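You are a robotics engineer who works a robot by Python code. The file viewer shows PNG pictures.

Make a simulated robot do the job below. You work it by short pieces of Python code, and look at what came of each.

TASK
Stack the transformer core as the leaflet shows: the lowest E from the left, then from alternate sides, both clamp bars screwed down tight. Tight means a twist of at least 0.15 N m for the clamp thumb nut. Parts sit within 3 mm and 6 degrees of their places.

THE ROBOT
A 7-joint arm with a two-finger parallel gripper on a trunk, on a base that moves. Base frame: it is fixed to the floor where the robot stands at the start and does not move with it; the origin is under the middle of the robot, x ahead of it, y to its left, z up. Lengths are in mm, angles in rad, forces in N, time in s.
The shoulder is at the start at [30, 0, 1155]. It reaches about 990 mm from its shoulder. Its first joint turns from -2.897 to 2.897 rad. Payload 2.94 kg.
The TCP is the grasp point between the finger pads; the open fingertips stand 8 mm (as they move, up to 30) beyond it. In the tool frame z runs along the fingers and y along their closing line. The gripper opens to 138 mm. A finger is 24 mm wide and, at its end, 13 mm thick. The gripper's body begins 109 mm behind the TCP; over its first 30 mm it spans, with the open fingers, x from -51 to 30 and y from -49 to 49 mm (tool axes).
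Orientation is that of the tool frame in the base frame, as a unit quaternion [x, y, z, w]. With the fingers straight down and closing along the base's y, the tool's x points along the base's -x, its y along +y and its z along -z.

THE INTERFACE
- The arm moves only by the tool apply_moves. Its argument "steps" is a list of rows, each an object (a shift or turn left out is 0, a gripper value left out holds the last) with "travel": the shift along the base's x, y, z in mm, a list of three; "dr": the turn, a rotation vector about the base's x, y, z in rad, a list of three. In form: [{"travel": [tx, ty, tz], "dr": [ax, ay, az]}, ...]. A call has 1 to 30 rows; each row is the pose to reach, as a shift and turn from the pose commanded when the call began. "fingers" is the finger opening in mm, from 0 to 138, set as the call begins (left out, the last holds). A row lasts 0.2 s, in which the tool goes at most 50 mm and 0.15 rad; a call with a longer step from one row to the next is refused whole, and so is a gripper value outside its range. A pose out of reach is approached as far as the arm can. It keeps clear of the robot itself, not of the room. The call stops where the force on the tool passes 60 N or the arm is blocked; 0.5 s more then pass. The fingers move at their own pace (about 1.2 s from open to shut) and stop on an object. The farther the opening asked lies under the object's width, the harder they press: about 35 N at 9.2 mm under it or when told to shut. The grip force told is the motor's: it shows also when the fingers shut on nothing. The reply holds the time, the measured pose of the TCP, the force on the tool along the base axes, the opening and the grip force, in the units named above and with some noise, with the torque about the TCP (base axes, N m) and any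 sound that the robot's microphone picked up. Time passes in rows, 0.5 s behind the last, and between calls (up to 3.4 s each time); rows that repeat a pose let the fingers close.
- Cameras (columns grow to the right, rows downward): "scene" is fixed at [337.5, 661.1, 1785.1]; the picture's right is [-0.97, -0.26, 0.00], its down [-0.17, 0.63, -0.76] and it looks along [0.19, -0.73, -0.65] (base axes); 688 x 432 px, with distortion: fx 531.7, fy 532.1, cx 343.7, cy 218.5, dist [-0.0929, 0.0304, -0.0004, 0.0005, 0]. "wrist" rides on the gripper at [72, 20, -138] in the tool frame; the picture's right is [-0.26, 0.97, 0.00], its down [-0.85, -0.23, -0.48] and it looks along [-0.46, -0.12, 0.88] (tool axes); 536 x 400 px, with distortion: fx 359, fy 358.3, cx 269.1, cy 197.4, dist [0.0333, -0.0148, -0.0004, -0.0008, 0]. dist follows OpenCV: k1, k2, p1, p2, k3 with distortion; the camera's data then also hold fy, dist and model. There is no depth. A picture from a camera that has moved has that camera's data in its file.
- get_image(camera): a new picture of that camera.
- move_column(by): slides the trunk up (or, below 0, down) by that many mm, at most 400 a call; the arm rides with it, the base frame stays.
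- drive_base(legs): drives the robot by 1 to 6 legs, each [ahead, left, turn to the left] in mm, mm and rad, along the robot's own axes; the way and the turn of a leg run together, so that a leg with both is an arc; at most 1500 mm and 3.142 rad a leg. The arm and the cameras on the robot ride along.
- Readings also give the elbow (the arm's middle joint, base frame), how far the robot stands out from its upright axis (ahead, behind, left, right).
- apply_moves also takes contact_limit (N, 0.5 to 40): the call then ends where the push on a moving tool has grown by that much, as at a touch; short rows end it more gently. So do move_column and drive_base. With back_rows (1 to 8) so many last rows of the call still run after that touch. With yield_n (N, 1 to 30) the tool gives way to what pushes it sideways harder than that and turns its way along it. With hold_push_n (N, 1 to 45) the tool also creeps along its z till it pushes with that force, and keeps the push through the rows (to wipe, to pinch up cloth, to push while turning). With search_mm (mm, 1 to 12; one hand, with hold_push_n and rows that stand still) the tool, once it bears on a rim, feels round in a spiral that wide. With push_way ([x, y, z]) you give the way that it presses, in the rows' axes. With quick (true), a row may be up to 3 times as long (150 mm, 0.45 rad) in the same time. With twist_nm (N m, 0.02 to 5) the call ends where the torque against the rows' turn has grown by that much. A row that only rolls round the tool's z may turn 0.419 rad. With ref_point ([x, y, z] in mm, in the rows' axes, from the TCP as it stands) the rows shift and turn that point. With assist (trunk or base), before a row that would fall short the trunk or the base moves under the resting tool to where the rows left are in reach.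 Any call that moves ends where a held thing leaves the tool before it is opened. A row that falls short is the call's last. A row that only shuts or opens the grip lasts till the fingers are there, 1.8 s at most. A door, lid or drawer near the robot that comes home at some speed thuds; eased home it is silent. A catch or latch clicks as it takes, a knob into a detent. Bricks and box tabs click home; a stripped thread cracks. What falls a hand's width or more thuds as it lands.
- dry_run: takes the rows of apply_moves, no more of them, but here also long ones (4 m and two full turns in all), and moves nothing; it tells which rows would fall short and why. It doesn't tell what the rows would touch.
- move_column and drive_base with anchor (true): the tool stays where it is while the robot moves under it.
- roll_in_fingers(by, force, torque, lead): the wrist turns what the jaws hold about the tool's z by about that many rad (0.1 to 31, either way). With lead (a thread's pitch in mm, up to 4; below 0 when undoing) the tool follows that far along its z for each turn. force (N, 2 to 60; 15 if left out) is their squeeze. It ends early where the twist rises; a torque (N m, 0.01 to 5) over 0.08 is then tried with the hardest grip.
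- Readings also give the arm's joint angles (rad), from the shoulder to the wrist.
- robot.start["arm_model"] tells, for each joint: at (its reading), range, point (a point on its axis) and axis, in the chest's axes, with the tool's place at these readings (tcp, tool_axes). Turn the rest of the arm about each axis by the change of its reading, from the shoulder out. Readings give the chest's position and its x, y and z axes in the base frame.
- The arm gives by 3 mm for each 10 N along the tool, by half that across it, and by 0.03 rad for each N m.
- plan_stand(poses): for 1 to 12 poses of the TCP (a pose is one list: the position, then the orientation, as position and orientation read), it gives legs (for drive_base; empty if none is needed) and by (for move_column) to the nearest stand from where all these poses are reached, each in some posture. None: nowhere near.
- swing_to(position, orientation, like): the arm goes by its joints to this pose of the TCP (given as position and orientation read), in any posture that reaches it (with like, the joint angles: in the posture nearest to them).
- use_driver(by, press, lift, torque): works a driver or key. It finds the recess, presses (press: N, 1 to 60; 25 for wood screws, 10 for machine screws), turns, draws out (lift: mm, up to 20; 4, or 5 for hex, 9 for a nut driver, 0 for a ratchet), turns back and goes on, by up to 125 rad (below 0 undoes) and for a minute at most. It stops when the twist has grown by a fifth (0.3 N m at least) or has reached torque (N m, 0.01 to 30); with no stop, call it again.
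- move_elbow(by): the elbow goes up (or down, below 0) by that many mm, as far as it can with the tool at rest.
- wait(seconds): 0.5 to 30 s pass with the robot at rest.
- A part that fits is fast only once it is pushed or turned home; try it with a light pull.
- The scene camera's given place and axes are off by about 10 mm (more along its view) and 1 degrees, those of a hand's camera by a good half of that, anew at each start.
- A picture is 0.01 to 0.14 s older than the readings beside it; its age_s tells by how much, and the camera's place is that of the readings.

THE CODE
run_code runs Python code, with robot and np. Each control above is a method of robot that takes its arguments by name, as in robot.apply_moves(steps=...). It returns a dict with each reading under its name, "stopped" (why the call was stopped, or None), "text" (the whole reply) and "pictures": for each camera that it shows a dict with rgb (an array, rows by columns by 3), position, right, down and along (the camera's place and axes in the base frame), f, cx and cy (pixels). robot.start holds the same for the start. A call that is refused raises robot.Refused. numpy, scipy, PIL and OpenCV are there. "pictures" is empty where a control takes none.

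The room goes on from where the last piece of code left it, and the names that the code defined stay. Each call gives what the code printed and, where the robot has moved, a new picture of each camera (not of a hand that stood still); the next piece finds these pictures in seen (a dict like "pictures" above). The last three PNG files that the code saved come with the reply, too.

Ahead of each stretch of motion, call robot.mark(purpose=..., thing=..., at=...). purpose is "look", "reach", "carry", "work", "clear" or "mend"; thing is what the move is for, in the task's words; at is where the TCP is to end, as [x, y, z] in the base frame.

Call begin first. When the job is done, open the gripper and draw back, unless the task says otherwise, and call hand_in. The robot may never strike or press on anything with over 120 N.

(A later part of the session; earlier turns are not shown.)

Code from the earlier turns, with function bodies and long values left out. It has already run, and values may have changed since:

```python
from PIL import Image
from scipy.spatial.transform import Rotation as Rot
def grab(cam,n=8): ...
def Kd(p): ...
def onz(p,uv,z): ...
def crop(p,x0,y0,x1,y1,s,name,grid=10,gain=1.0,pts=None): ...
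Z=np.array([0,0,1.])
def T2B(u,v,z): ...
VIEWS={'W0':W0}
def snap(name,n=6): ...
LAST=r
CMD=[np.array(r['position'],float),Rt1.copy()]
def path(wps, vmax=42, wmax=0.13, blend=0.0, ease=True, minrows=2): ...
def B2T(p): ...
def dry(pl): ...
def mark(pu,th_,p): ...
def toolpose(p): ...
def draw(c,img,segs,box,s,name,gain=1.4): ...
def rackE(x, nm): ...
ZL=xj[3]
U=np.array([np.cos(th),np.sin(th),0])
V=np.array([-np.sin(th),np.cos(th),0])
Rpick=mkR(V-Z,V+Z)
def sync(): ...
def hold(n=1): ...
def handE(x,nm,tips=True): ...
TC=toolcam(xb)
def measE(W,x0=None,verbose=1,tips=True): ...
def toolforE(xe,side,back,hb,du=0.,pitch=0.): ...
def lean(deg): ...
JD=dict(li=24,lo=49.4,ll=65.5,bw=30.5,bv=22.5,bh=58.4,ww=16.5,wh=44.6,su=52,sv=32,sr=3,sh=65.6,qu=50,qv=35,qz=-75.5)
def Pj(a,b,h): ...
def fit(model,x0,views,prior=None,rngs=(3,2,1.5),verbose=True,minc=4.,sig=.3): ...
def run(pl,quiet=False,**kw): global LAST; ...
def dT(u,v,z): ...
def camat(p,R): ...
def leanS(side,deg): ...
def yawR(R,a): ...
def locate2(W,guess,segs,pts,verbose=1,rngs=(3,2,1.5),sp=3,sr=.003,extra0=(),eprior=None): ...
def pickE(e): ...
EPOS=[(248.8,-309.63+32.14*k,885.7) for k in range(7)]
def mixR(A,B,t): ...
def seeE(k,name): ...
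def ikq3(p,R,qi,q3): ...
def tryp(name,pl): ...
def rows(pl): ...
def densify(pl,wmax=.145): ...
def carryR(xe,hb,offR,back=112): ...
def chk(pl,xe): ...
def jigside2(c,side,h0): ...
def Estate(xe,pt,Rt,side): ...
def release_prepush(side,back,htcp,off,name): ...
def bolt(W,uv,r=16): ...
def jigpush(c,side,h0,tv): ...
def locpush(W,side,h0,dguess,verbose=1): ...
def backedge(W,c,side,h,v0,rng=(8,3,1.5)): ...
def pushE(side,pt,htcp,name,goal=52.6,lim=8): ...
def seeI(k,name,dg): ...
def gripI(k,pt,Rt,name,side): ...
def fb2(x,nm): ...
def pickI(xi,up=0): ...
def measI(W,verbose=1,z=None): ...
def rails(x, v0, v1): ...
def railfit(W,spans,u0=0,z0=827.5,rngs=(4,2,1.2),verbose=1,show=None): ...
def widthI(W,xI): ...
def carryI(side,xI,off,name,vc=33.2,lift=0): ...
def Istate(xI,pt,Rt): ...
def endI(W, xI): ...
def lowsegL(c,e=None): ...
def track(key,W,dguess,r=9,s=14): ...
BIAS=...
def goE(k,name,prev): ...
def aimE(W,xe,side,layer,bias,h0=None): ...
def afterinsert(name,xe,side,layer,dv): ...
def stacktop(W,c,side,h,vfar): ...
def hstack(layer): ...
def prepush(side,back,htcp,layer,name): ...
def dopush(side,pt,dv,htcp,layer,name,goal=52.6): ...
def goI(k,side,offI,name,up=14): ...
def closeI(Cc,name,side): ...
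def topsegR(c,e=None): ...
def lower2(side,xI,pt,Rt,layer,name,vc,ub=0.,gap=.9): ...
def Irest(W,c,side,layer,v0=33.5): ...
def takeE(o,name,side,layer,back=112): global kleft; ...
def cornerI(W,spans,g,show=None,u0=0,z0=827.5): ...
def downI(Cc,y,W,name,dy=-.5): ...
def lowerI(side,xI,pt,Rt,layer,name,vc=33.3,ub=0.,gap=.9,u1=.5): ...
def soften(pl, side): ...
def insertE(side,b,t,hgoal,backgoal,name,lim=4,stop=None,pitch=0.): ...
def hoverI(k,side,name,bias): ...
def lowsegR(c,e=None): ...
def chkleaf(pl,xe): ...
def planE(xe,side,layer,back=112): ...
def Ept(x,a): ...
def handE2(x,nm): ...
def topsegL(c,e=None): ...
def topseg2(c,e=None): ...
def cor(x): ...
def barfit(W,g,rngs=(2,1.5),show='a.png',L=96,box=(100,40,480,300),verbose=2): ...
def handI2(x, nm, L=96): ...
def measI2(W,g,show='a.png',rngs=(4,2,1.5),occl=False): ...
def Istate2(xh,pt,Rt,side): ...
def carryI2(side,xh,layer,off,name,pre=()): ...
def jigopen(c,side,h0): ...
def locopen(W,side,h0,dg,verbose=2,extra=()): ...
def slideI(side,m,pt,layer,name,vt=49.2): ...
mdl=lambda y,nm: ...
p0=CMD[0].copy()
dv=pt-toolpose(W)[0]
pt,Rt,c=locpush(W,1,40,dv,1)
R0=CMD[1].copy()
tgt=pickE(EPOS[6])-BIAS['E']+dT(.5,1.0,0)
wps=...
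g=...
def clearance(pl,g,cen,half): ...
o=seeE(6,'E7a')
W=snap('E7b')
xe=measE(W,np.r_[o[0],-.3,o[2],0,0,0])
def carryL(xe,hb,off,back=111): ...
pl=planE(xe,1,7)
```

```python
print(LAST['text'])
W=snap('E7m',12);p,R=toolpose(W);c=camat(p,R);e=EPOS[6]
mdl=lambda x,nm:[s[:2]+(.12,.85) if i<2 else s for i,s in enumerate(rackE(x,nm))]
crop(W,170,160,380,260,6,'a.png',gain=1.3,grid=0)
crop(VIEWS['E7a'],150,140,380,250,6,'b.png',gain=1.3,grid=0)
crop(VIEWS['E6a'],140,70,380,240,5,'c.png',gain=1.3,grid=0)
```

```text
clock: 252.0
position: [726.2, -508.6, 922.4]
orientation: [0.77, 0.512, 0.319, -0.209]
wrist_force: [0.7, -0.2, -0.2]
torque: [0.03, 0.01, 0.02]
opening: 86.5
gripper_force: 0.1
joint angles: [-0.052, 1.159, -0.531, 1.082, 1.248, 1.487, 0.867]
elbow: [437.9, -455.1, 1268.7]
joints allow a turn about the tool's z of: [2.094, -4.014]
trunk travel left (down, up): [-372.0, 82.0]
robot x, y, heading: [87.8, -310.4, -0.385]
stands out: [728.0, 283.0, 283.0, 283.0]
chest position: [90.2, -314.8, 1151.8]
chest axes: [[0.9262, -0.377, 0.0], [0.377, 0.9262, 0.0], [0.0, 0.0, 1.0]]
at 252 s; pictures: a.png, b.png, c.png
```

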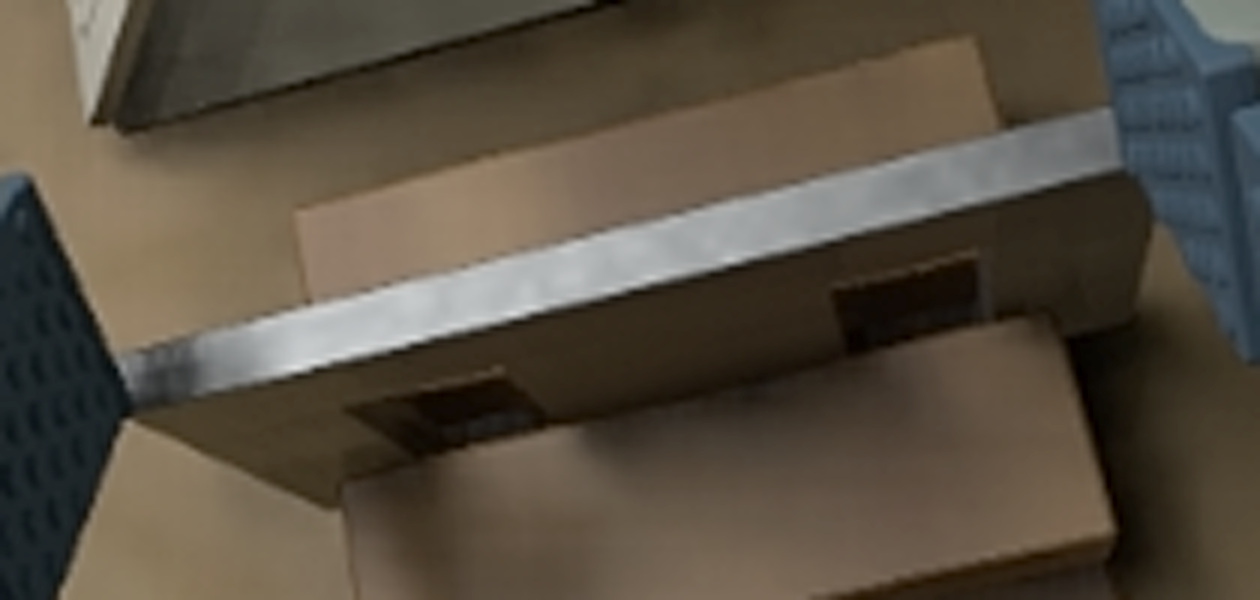

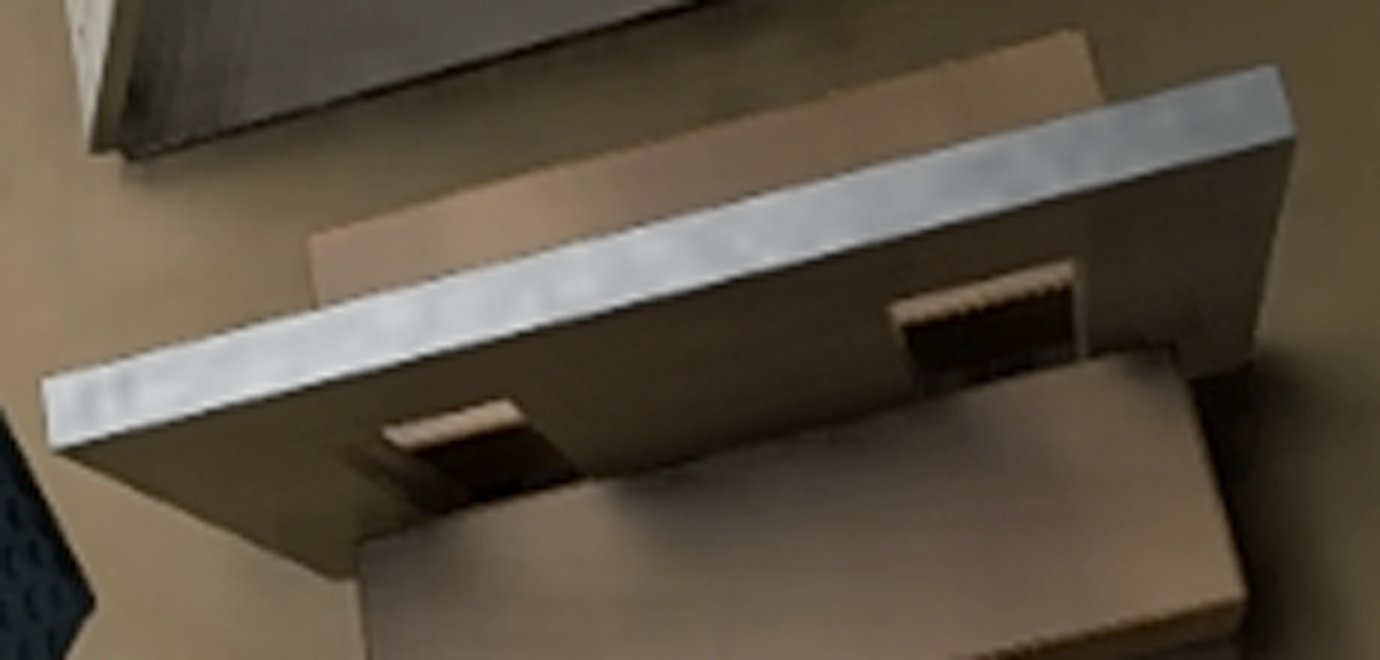

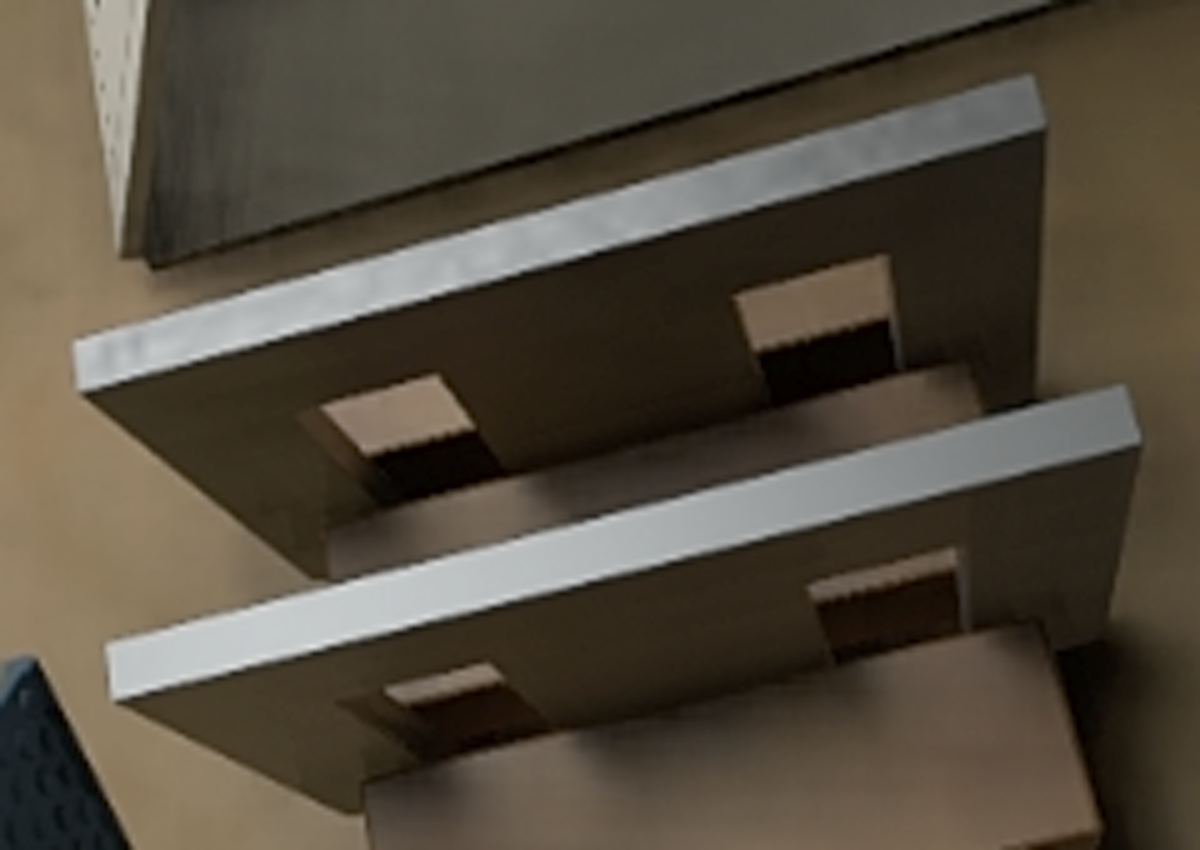

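```python
def Eface(x,nm):
    c_,s_=np.cos(x[3]),np.sin(x[3])
    def P(a,b,d): return T2B(x[0]+c_*a-s_*b,x[1]+s_*a+c_*b,x[2]-d)
    t=2.87
    return [(P(-48,-t,0),P(48,-t,0),.12,.85),(P(-48,t,0),P(48,t,0),.12,.85),(P(-48,-t,0),P(-48,-t,64),.15,.5),(P(48,-t,0),P(48,-t,64),.25,.5),(P(-32,-t,16),P(-16,-t,16),.2,.8),(P(32,-t,16),P(16,-t,16),.2,.8),(P(16,-t,16),P(16,-t,36),.15,.85),(P(-16,-t,16),P(-16,-t,36),.15,.85)]
for nm,uvr in(('E7a',[(201.5,179),(330.3,145),(209.7,230),(345.3,197.3)]),('E7m',[(219,195),(332.5,166),(226.7,240.7),(346,212.3)])):
    Wq=VIEWS[nm];p_,R_=toolpose(Wq);c_=camat(p_,R_)
    x=fit(Eface,[250,-118,888,0],[(nm,c_,Wq['f32'])],rngs=(5,3,1.5),verbose=2,minc=3)
    rk=np.array([B2T(onz(c_,uv,848)).ravel() for uv in uvr]);print(nm,x.round(2),'rack',rk[:,:2].round(1).tolist(),'E-rack',(x[:2]-rk.mean(0)[:2]).round(2))
crop(VIEWS['I6d'],180,0,380,200,5,'a.png',gain=1.0,grid=0)
S=grab('scene',10);crop(S,150,110,345,310,6,'b.png',gain=1.0,grid=0)
for k in('W0','W1','W2','W3','W4'): print(k,B2T(VIEWS[k]['position']).round(),np.round([VIEWS[k]['along']@U,VIEWS[k]['along']@V,VIEWS[k]['along'][2]],2))
Image.fromarray(np.vstack([np.hstack([VIEWS[k]['rgb'] for k in('W1','W2')]),np.hstack([VIEWS[k]['rgb'] for k in('W3','W4')])])).save('c.png')
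```

```text
E7a 154 med|r| 0.06 {0: 0.03, 1: -0.05, 2: -0.07, 3: 0.01, 4: 0.09, 5: -0.09, 6: 0.9, 7: -0.29}
E7a [ 250.12 -118.09  887.84    0.  ] rack [[212.6, -92.5], [289.3, -92.1], [212.7, -123.6], [289.5, -123.7]] E-rack [ -0.93 -10.11]
E7m 127 med|r| 0.06 {0: 0.04, 1: -0.02, 2: 0.03, 3: -0.5, 4: -0.8, 5: 1.08, 6: 0.72, 7: -0.6}
E7m [ 251.49 -117.57  886.63    0.  ] rack [[212.3, -91.7], [289.5, -91.7], [212.3, -123.3], [289.9, -123.4]] E-rack [  0.49 -10.04]
W0 [-316. -110. 1309.] [ 0.47  0.06 -0.88]
W1 [-196. -465. 1310.] [ 0.46 -0.12 -0.88]
W2 [-103.   -8. 1169.] [ 0.46 -0.12 -0.88]
W3 [  49. -179. 1150.] [-0.13  0.3  -0.95]
W4 [ 271. -375. 1079.] [-0.13  0.3  -0.95]
at 252 s; pictures: a.png, b.png, c.png
```

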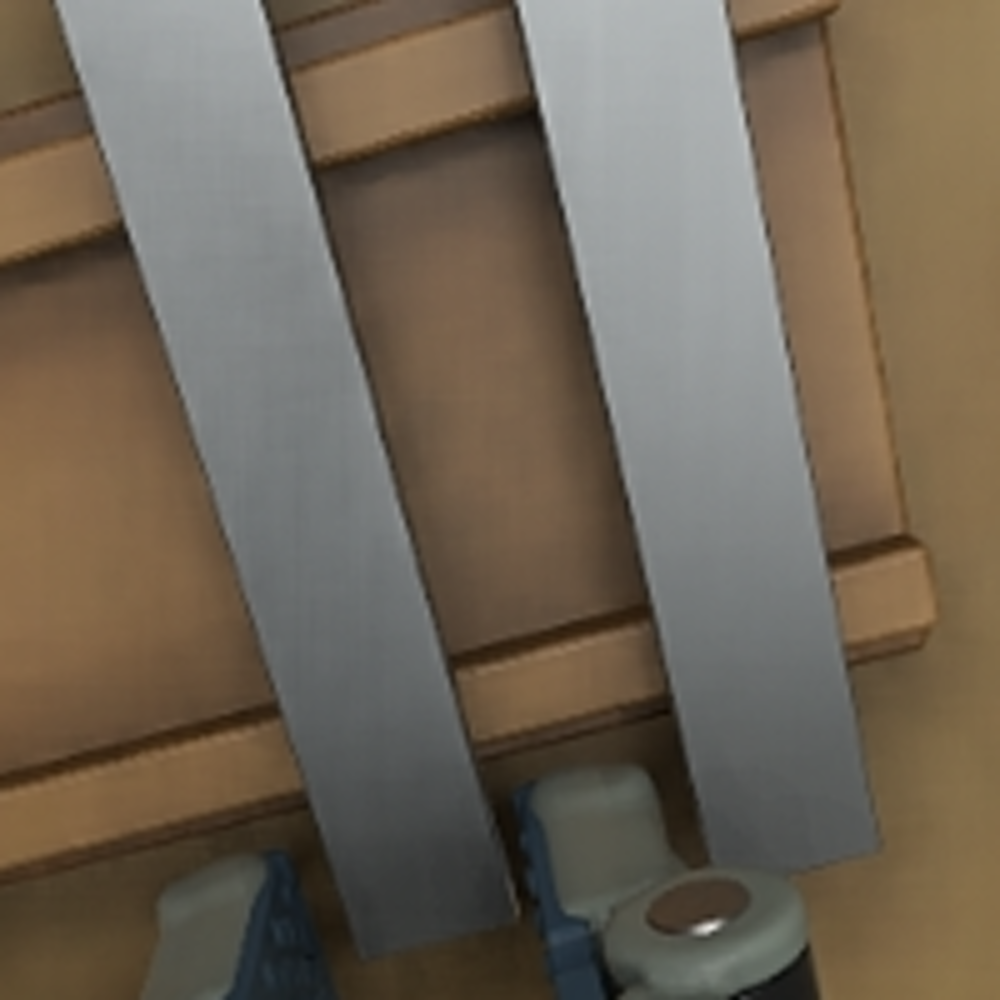

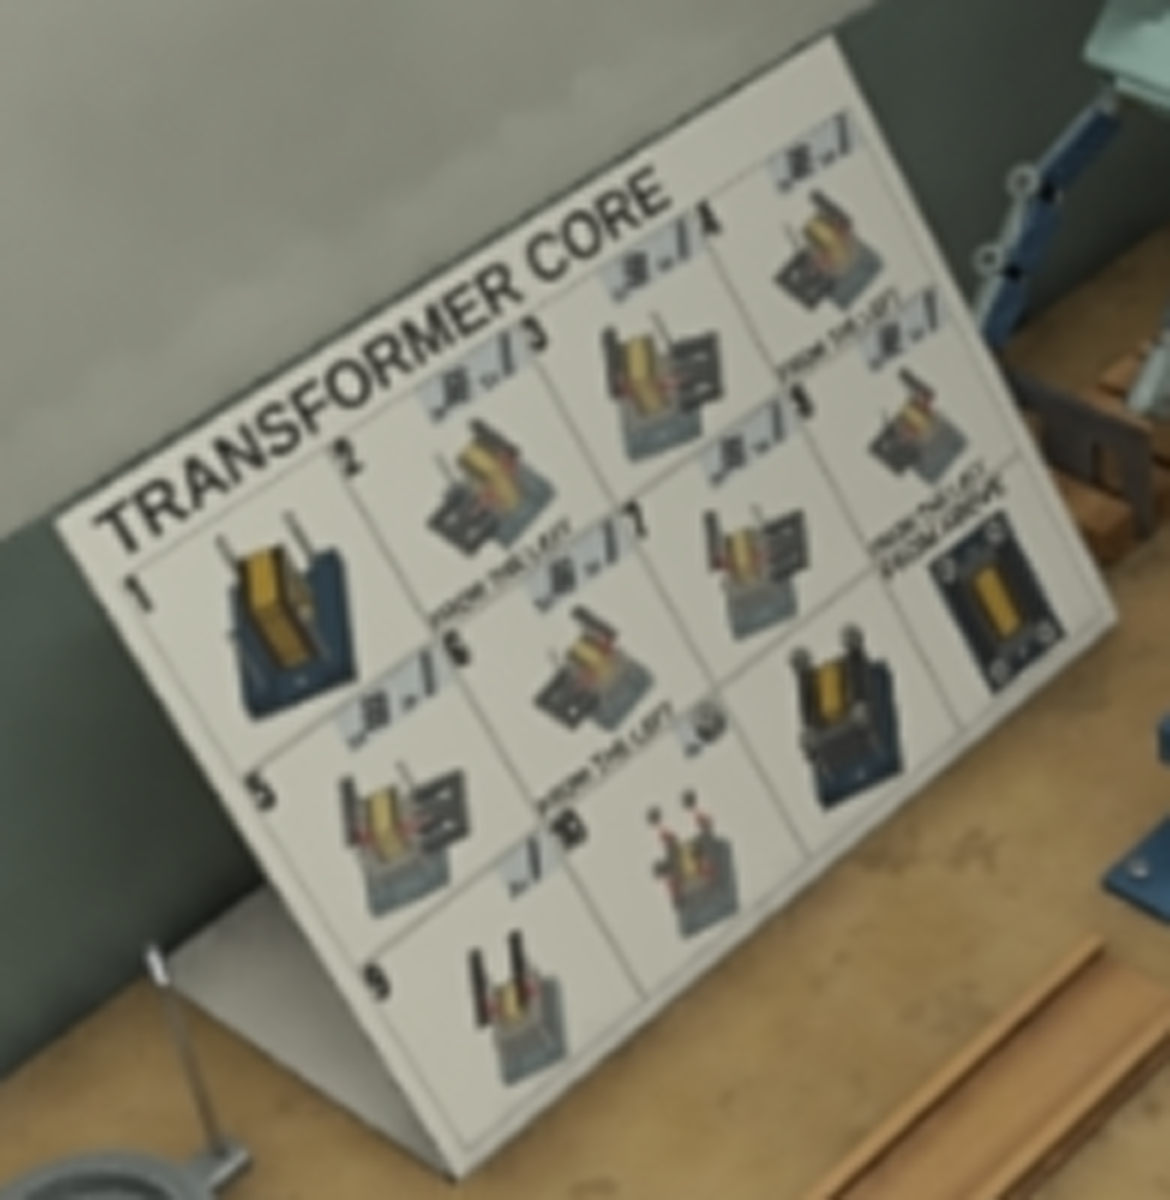

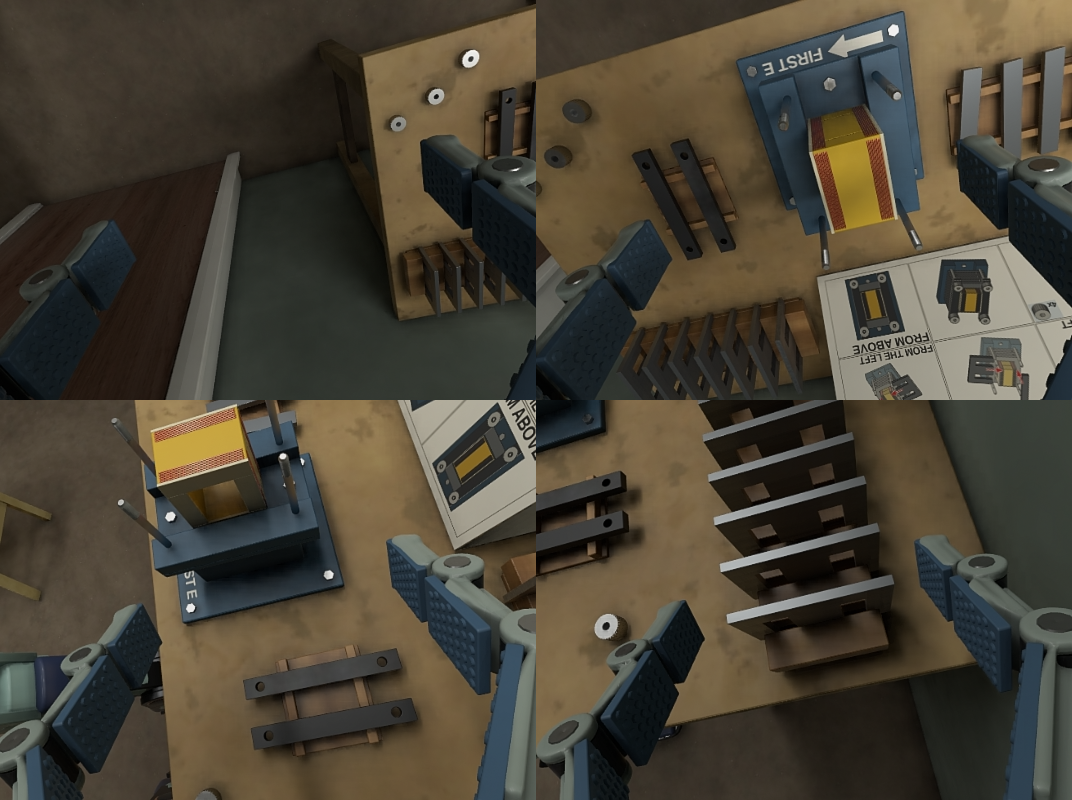

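```python
OE=np.array([3.8,-.3,8.8])
W=VIEWS['E7m'];p,R=toolpose(W);d=T2B(251.5,-117.6,886.6)-R@OE-p;print(np.round([d@U,d@V,d[2]],1))
p0=CMD[0].copy();R0=CMD[1].copy()
mark('mend','seventh E',p0+d)
r=run([(p0+d*f,R0) for f in(.02,.1,.36,.66,.9,1)],fingers=110)
EPOS[6]=(251.5,-117.6,886.8);o=seeE(6,'E7n')
```

```text
[  0.9   5.3 -32. ]
t 254.1 stop None cmd [ 251.3 -125.7  890. ] read-cmd [-0.5 -1.7  0.4] F [-0.4  0.5 -0.7] tq [0.04, 0.0, 0.01] open 110.3 0.0 q [-0.06, 1.22, -0.53, 1.06, 1.28, 1.46, 0.84]
E7n 159 med|r| 0.06 
E in tool [ 3.23 -0.18  8.53] yaw 0.0018 E by reading [ 250.24 -117.91  886.07] tool rot [-0.0027 -0.0051 -0.0007]
at 254 s; pictures: scene, wrist, a.png
```

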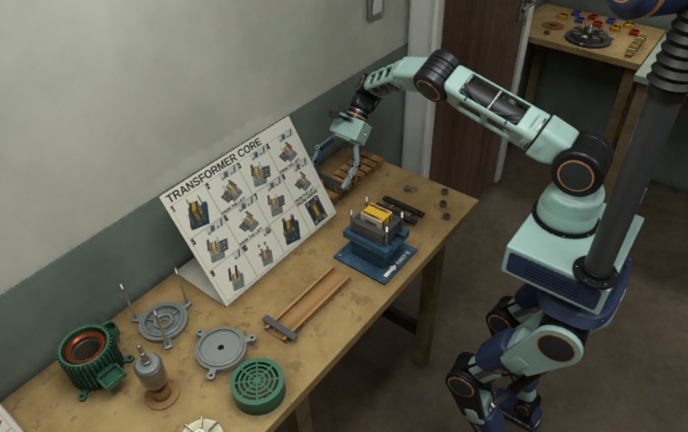

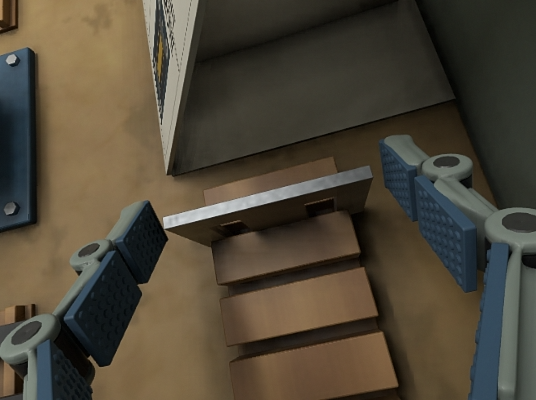

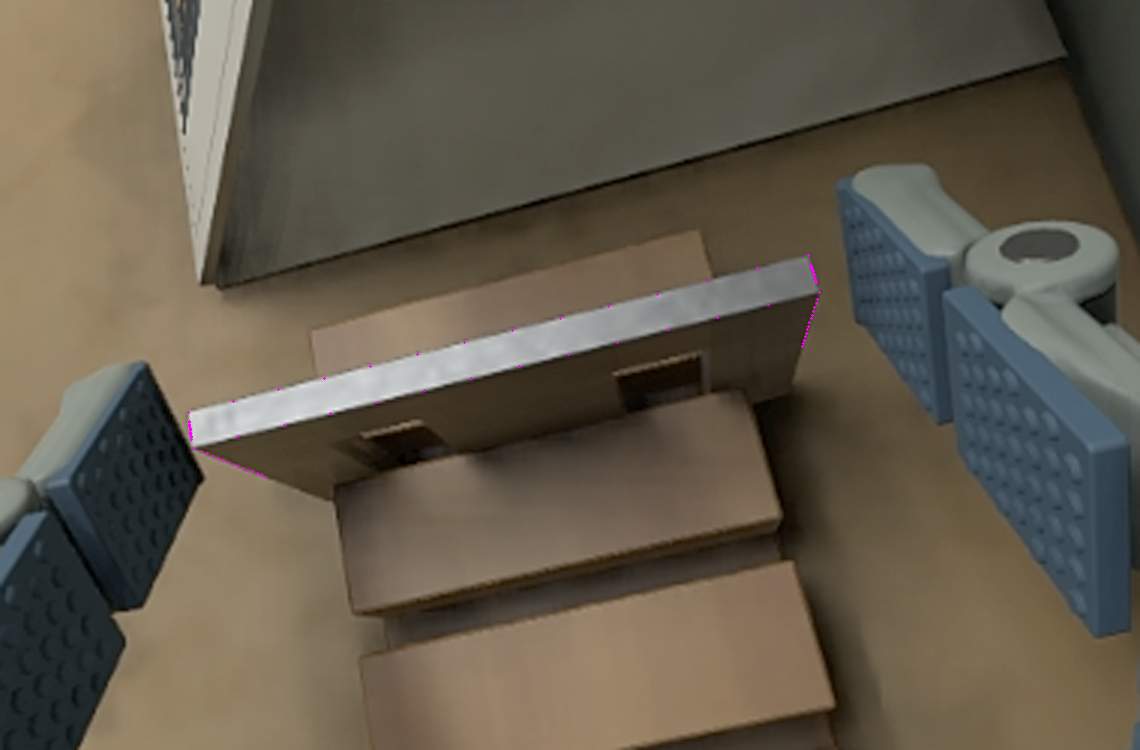

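```python
mark('carry','seventh E',T2B(0,125,ZL+50))
run(hold(1),fingers=80);assert 94<LAST['opening']<97
W=snap('E7o',4);xa=fit(handE2,np.r_[o[0],-.3,o[2],0,0,0],[('E',TC,W['f32'])],prior=lambda x:np.r_[x[3:6]/.02],rngs=(3,2,1.5));print(xa.round(3))
r=run([(CMD[0]+z*Z,CMD[1]) for z in(2,6,10)],contact_limit=12)
W=snap('E7p',4);xe=fit(handE2,xa,[('E',TC,W['f32'])],prior=lambda x:np.r_[x[3:6]/.02],rngs=(3,2,1.5));print(xe.round(3))
draw(TC,W['rgb'],handE(xe,0),(130,120,410,270),4,'a.png',gain=1.6)
```

```text
t 254.9 stop None cmd [ 251.3 -125.7  890. ] read-cmd [-0.5 -1.4  0.4] F [0.3 0.  0.4] tq [0.03, 0.05, -0.01] open 95.9 34.6 q [-0.06, 1.22, -0.53, 1.06, 1.28, 1.46, 0.84]
['mean force: [-0.04, 0.22, 0.3]']
E 146 med|r| 0.08 
[ 3.078e+00 -3.440e-01  8.203e+00  2.000e-03  1.000e-03  2.000e-03]
t 256.0 stop None cmd [ 251.3 -125.7  900. ] read-cmd [ 0.4 -1.1  1.7] F [ 0.2  1.2 -2.5] tq [0.08, 0.01, -0.01] open 95.9 35.1 q [-0.06, 1.2, -0.53, 1.06, 1.27, 1.47, 0.86]
E 149 med|r| 0.06 
[ 3.204e+00 -1.330e-01  7.964e+00 -5.000e-03 -1.000e-03 -4.000e-03]
at 256 s; pictures: scene, wrist, a.png
```

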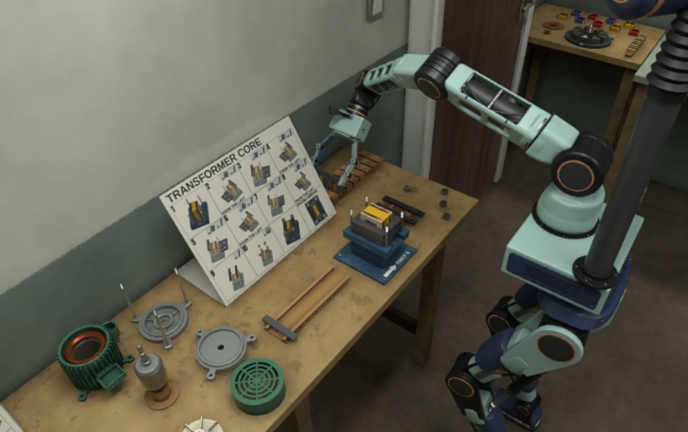

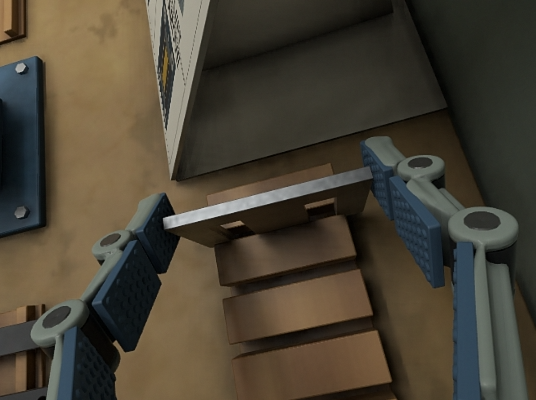

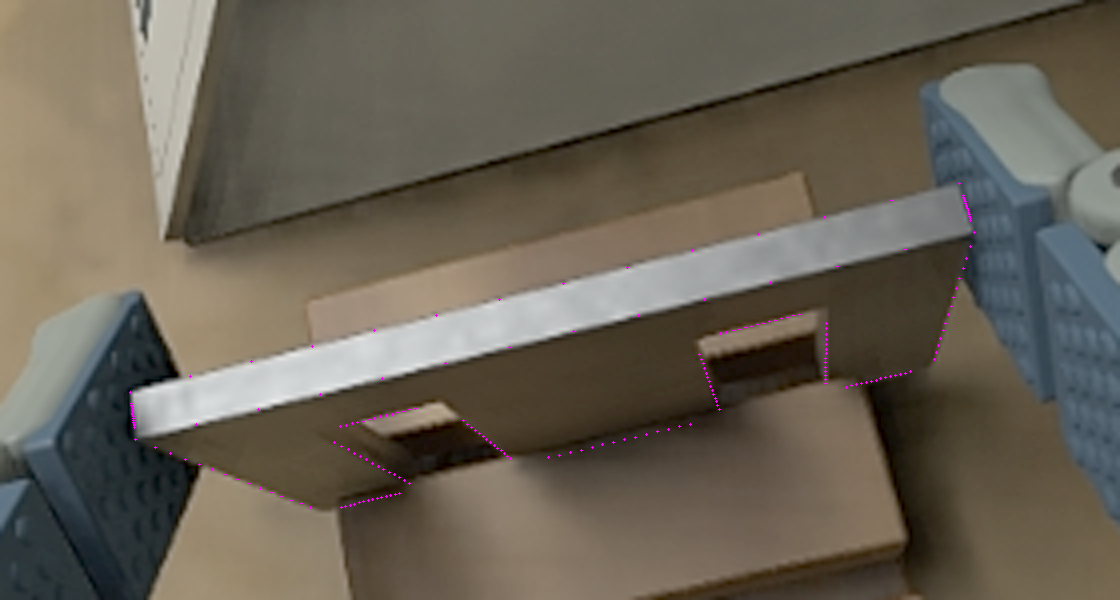

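```python
r=run([(CMD[0]+z*Z,CMD[1]) for z in(4,11,18,23)],contact_limit=8)
W=snap('E7q');xe2=measE(W,xe);print(xe2.round(4))
draw(TC,W['rgb'],handE(xe2,0),(130,120,410,270),4,'a.png',gain=1.6)
xe=xe2;pl=planE(xe,1,7)
for p,R in pl: print(B2T(p).round(1))
```

```text
t 257.5 stop None cmd [ 251.3 -125.7  923. ] read-cmd [-0.7 -1.5  0.9] F [-0.7 -1.  -2.8] tq [-0.01, 0.02, -0.04] open 95.9 34.8 q [-0.06, 1.16, -0.54, 1.08, 1.25, 1.49, 0.87]
E 238 med|r| 0.07 
[ 3.0138e+00 -2.6170e-01  8.1104e+00 -8.2000e-03 -5.0000e-04  5.0000e-04]
clear of jig 8.8 of rack 999
clear of leaflet box 29.8
every row is in reach
[ 240.8 -130.   939.7]
[ 220.3 -137.8  966.5]
[ 189.9 -145.2  991.8]
[ 150.1 -146.6 1015.6]
[ 115.5 -140.8 1032.3]
[  97.7 -127.5 1037.7]
[  82.4 -108.9 1040.6]
[  66.9  -86.3 1042.8]
[  51.7  -60.9 1044.5]
[  37.3  -33.5 1045.6]
[  24.2   -5.1 1046. ]
[  13.3   30.2 1042.9]
[   5.8   76.2 1031.8]
[   1.4  115.9 1014.9]
[ -0.  132.  994.2]
[-2.000e-01  1.283e+02  9.673e+02]
[ -0.  123.  955.8]
[ -0.  120.  951.8]
[ -0.  115.  951.8]
[ -0.  111.5 951.8]
at 257 s; pictures: scene, wrist, a.png
```

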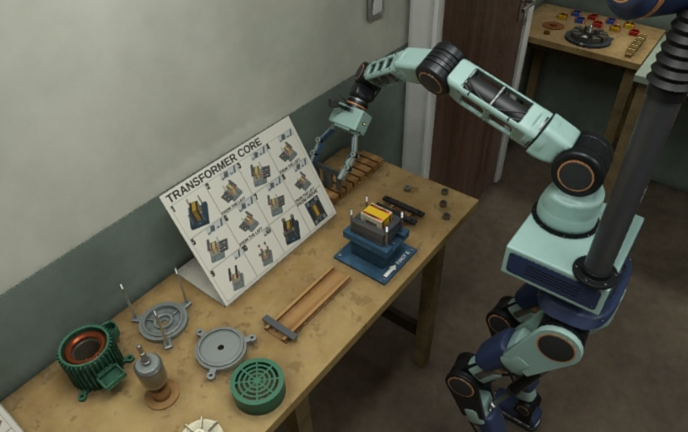

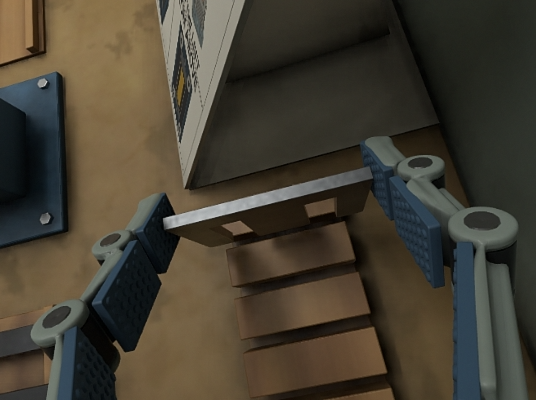

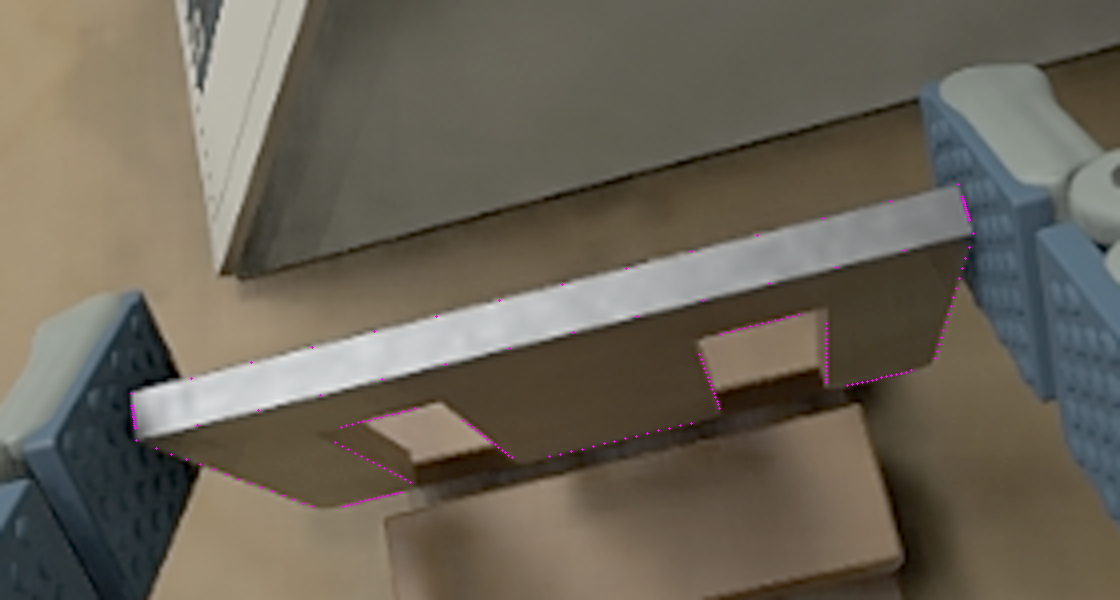

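```python
def carryL(xe,hb,off,back=111):
    tgt,Rt=toolforE(xe,1,back,hb);tgt=tgt-off;v0=B2T(CMD[0])[1]
    wps=[(T2B(215,v0-14,972),lean(-44)),(T2B(105,-135,1036),lean(-24)),(T2B(22,0,1046),lean(15)),(T2B(0,132,995),lean(41)),(tgt,Rt)]
    return path(wps,blend=1,vmax=33,wmax=.115),tgt
pl=planE(xe,1,7);print(len(pl))
mark('carry','seventh E',pl[-1][0]);r=run(pl);W=snap('E7c')
def jigside3(c,side,h0=43):
    D_=JD;b=side*D_['bv'];bw,bh,ww,wh=30.55,D_['bh'],D_['ww'],D_['wh'];P=Pj
    sg=[(P(-bw,b,h0+3),P(-bw,b,bh-2),0,1),(P(bw,b,h0+3),P(bw,b,bh-2),0,1),(P(-ww,b,wh),P(ww,b,wh),.1,.9)]
    q=side*D_['qv'];qu,qz=D_['qu'],D_['qz']
    sg+=[(P(-qu,q,qz),P(qu,q,qz)),(P(-qu,q,qz+3),P(-qu,q,-35),0,1),(P(qu,q,qz+3),P(qu,q,-35),0,1)]
    return sg
pt,Rt,c,e=locate2(W,toolpose(W)[0]+BIAS['L'],lambda c,e:jigside3(c,1),[],2,rngs=(5,3,1.5),sp=2.5)
x2=measE(W,xe,verbose=2);print(x2.round(4));Estate(xe,pt,Rt,1);Estate(x2,pt,Rt,1)
draw(c,W['rgb'],jigside3(c,1),(130,0,430,330),4,'a.png',gain=1.7)
crop(W,190,190,380,300,7,'b.png',gain=1.8)
```

```text
clear of jig 8.8 of rack 999
clear of leaflet box 28.7
every row is in reach
24
t 262.1 stop stopped in row 21: the held thing left the tool; the commanded pose is now the measured one cmd [  1.2 129.9 984.8] read-cmd [-1.  -2.6 -0.5] F [-0.1  0.3 -0.1] tq [-0.02, -0.01, -0.01] open 80.0 0.0 q [-1.37, 1.18, -0.97, 1.12, 0.29, 1.64, 2.13]
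['heard: thud', 'stopped in row 21: the held thing left the tool; the commanded pose is now the measured one']
loc 93 med|r| 0.1 {0: -0.19, 1: -0.11, 2: 0.03, 3: -0.02, 4: -0.03, 5: 0.7}
tool [3.4000e-01 1.3168e+02 9.8198e+02] off [-0.9   1.75 -2.85] rot [ 0.0013  0.0027 -0.0004] vs reading [-0.55  3.71 -3.2 ] [ 0.001   0.0029 -0.0004]
E 128 med|r| 0.17 {0: -0.01, 1: 0.02, 2: 0.48, 3: -0.41, 4: -0.04, 5: 0.31, 7: -0.02, 8: -0.03, 9: -1.0, 10: 0.68, 11: 1.15, 12: -0.93, 13: 0.42, 14: -1.09}
[ 2.4757e+00 -8.9020e-01  8.9945e+00 -1.8500e-02  2.9000e-03  5.7000e-03]
E back [8.0000e-02 1.2861e+02 7.0150e+01] tip [ 0.41 64.71 66.6 ] tip corners h 66.55 66.65 rot [0.0556 0.0012 0.0051]
E back [ -0.53 127.64  69.86] tip [ 0.13 63.78 65.65] tip corners h 65.77 65.53 rot [ 0.0659 -0.0022  0.0102]
at 262 s; pictures: scene, wrist, a.png, b.png
```

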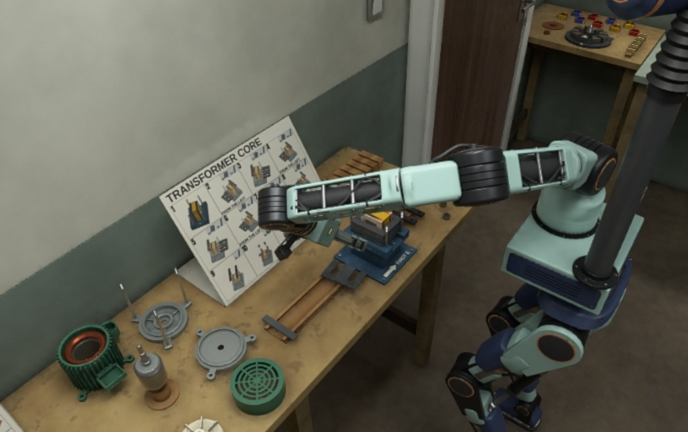

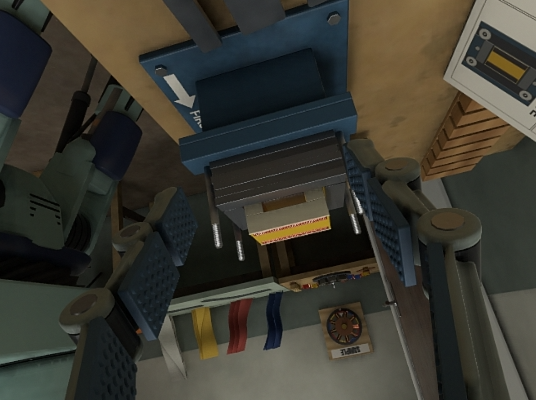

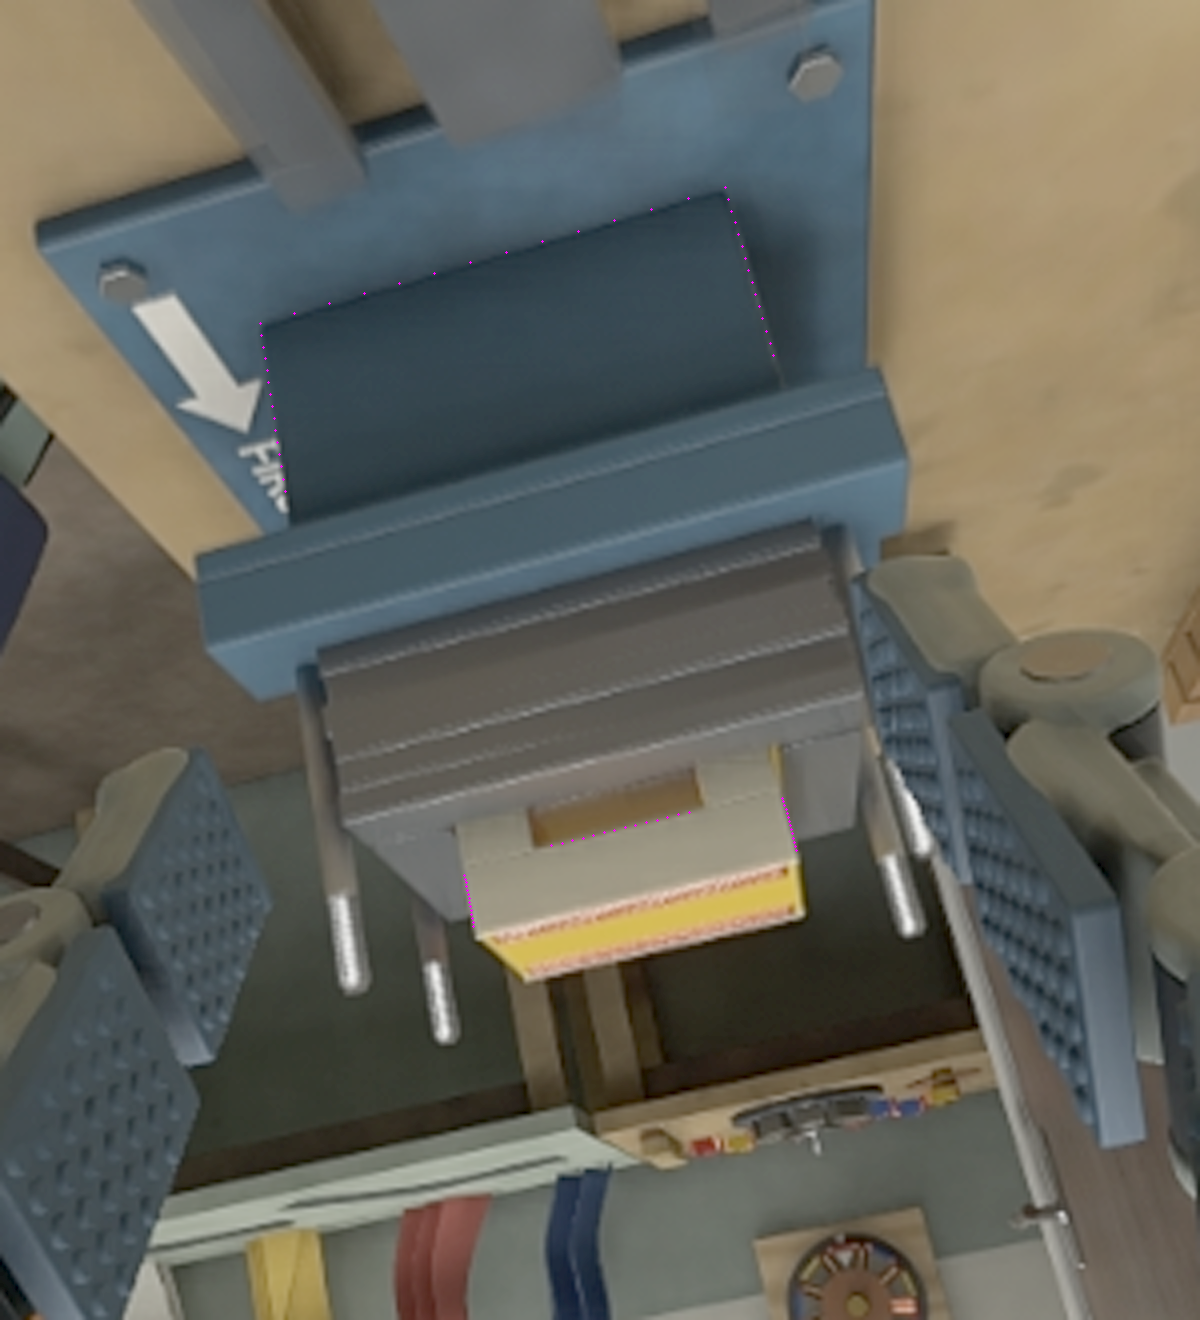

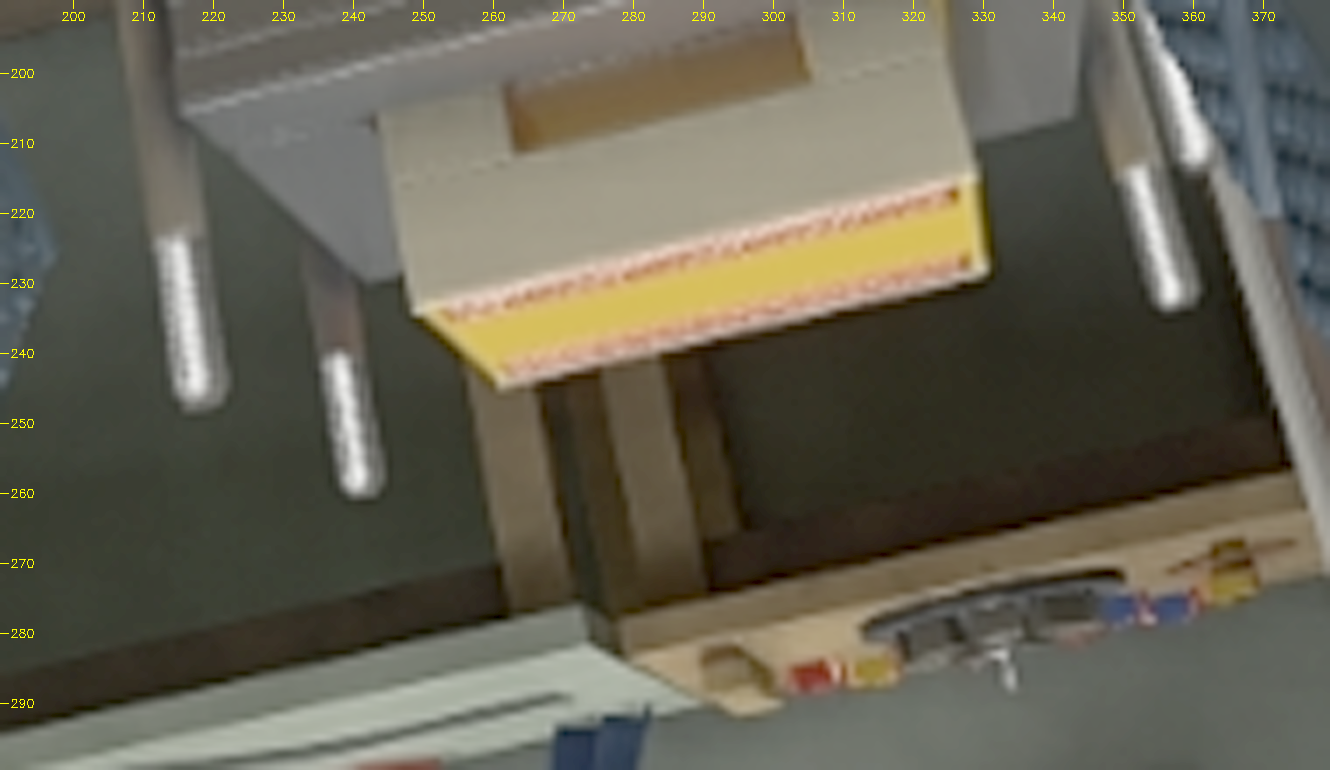

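```python
S=grab('scene',10);crop(S,300,215,400,315,10,'a.png',gain=1.3)
crop(W,130,0,370,90,5,'b.png',gain=1.5)
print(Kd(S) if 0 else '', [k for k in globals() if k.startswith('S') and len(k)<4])
for uv in[(202.5,52.7),(221.7,44.5),(243.5,36.3),(285,19.5),(310,9.3)]: print(uv,B2T(onz(c,uv,831)).round(1))
```

```text
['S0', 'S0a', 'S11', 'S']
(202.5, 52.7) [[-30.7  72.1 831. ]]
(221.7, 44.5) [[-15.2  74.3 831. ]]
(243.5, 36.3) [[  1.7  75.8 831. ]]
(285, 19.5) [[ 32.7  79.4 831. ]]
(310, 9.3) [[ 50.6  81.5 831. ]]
at 262 s; pictures: a.png, b.png
```

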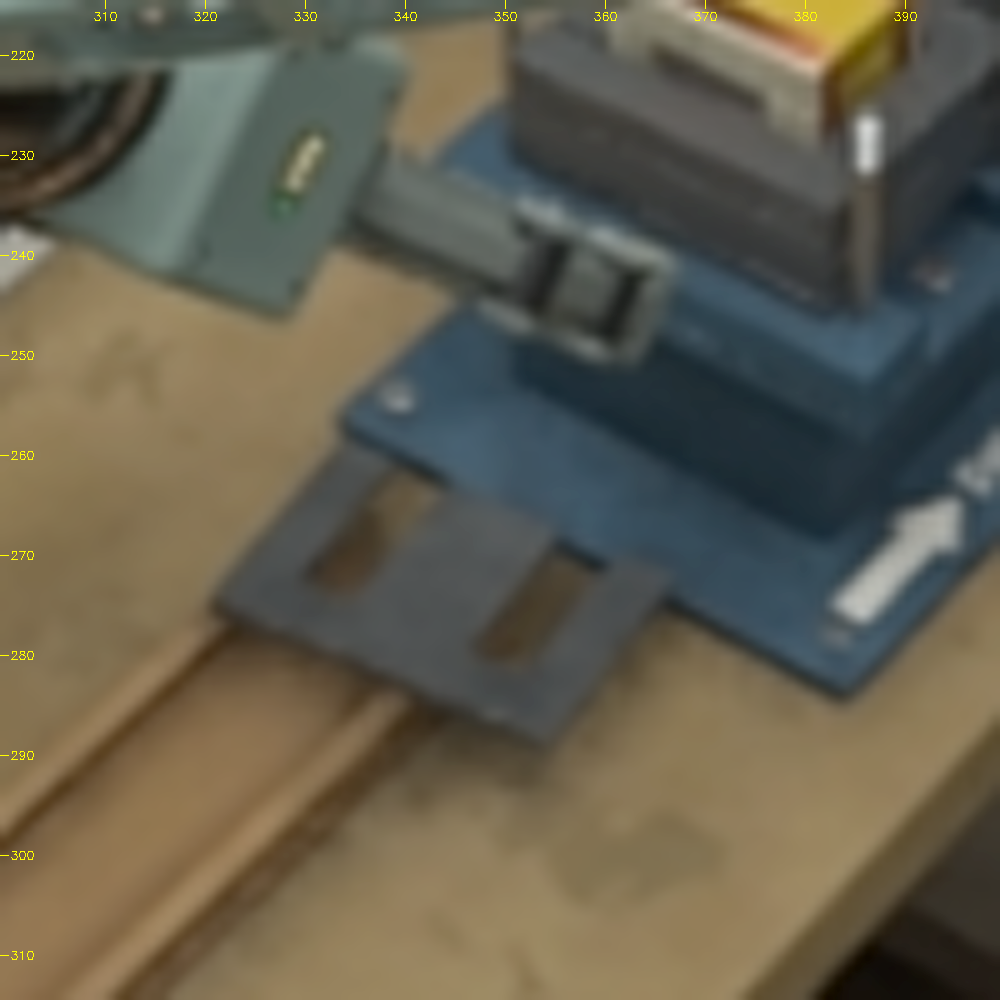

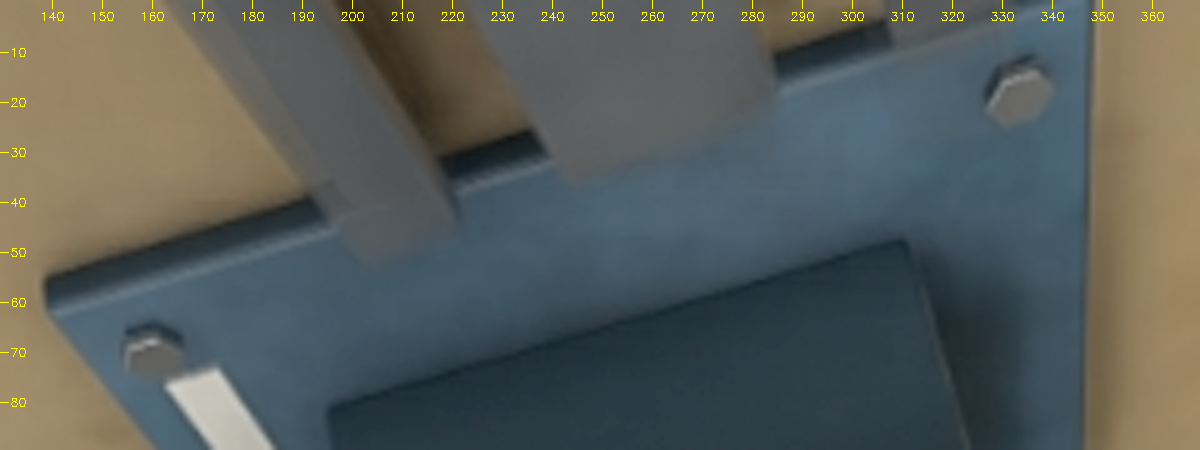

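```python
sync()
Rg=yawR(leanS(1,0),.08);tgt=T2B(14,128,833.5+34)-dT(.5,1.5,0)
pl=path([(T2B(9,130,915),mixR(CMD[1],Rg,.85)),(tgt,Rg)],blend=1);dry(pl)
mark('mend','seventh E',tgt);run(pl,fingers=114)
W=snap('E7r');p,R=toolpose(W);c=camat(p,R)
def flatE(x,nm):
    # back-centre top point (u,v,z), yaw, pitch(tips down +), roll ; legs toward -v
    Rr=Rot.from_euler('ZXY',[x[3],x[4],x[5]]).as_matrix()
    P=lambda a,s,h=0:T2B(*(np.array(x[:3])+Rr@np.array([a,-s,h])))
    return [(P(-48,0),P(48,0)),(P(-48,0),P(-48,64),.08,.9),(P(48,0),P(48,64),.08,.9),(P(-32,16),P(-16,16),.2,.8),(P(32,16),P(16,16),.2,.8),
        (P(-16,16),P(-16,64),.1,.88),(P(16,16),P(16,64),.1,.88),(P(-32,16),P(-32,64),.1,.88),(P(32,16),P(32,64),.1,.88),(P(-16,64),P(16,64),.15,.85),(P(-48,64),P(-32,64),.2,.8),(P(48,64),P(32,64),.2,.8)]
x0=[9.5,140,833.5,.115,0,0]
draw(c,W['rgb'],flatE(x0,0),(100,80,450,330),3,'a.png',gain=1.5)
```

```text
every row is in reach
t 264.3 stop None cmd [ 13.5 126.5 867.5] read-cmd [-2.5  1.4 -2. ] F [0.1 0.  0.5] tq [0.01, 0.03, -0.02] open 114.6 0.0 q [-1.19, 0.89, -0.7, 1.73, 0.76, 0.82, 1.62]
at 264 s; pictures: scene, wrist, a.png
```

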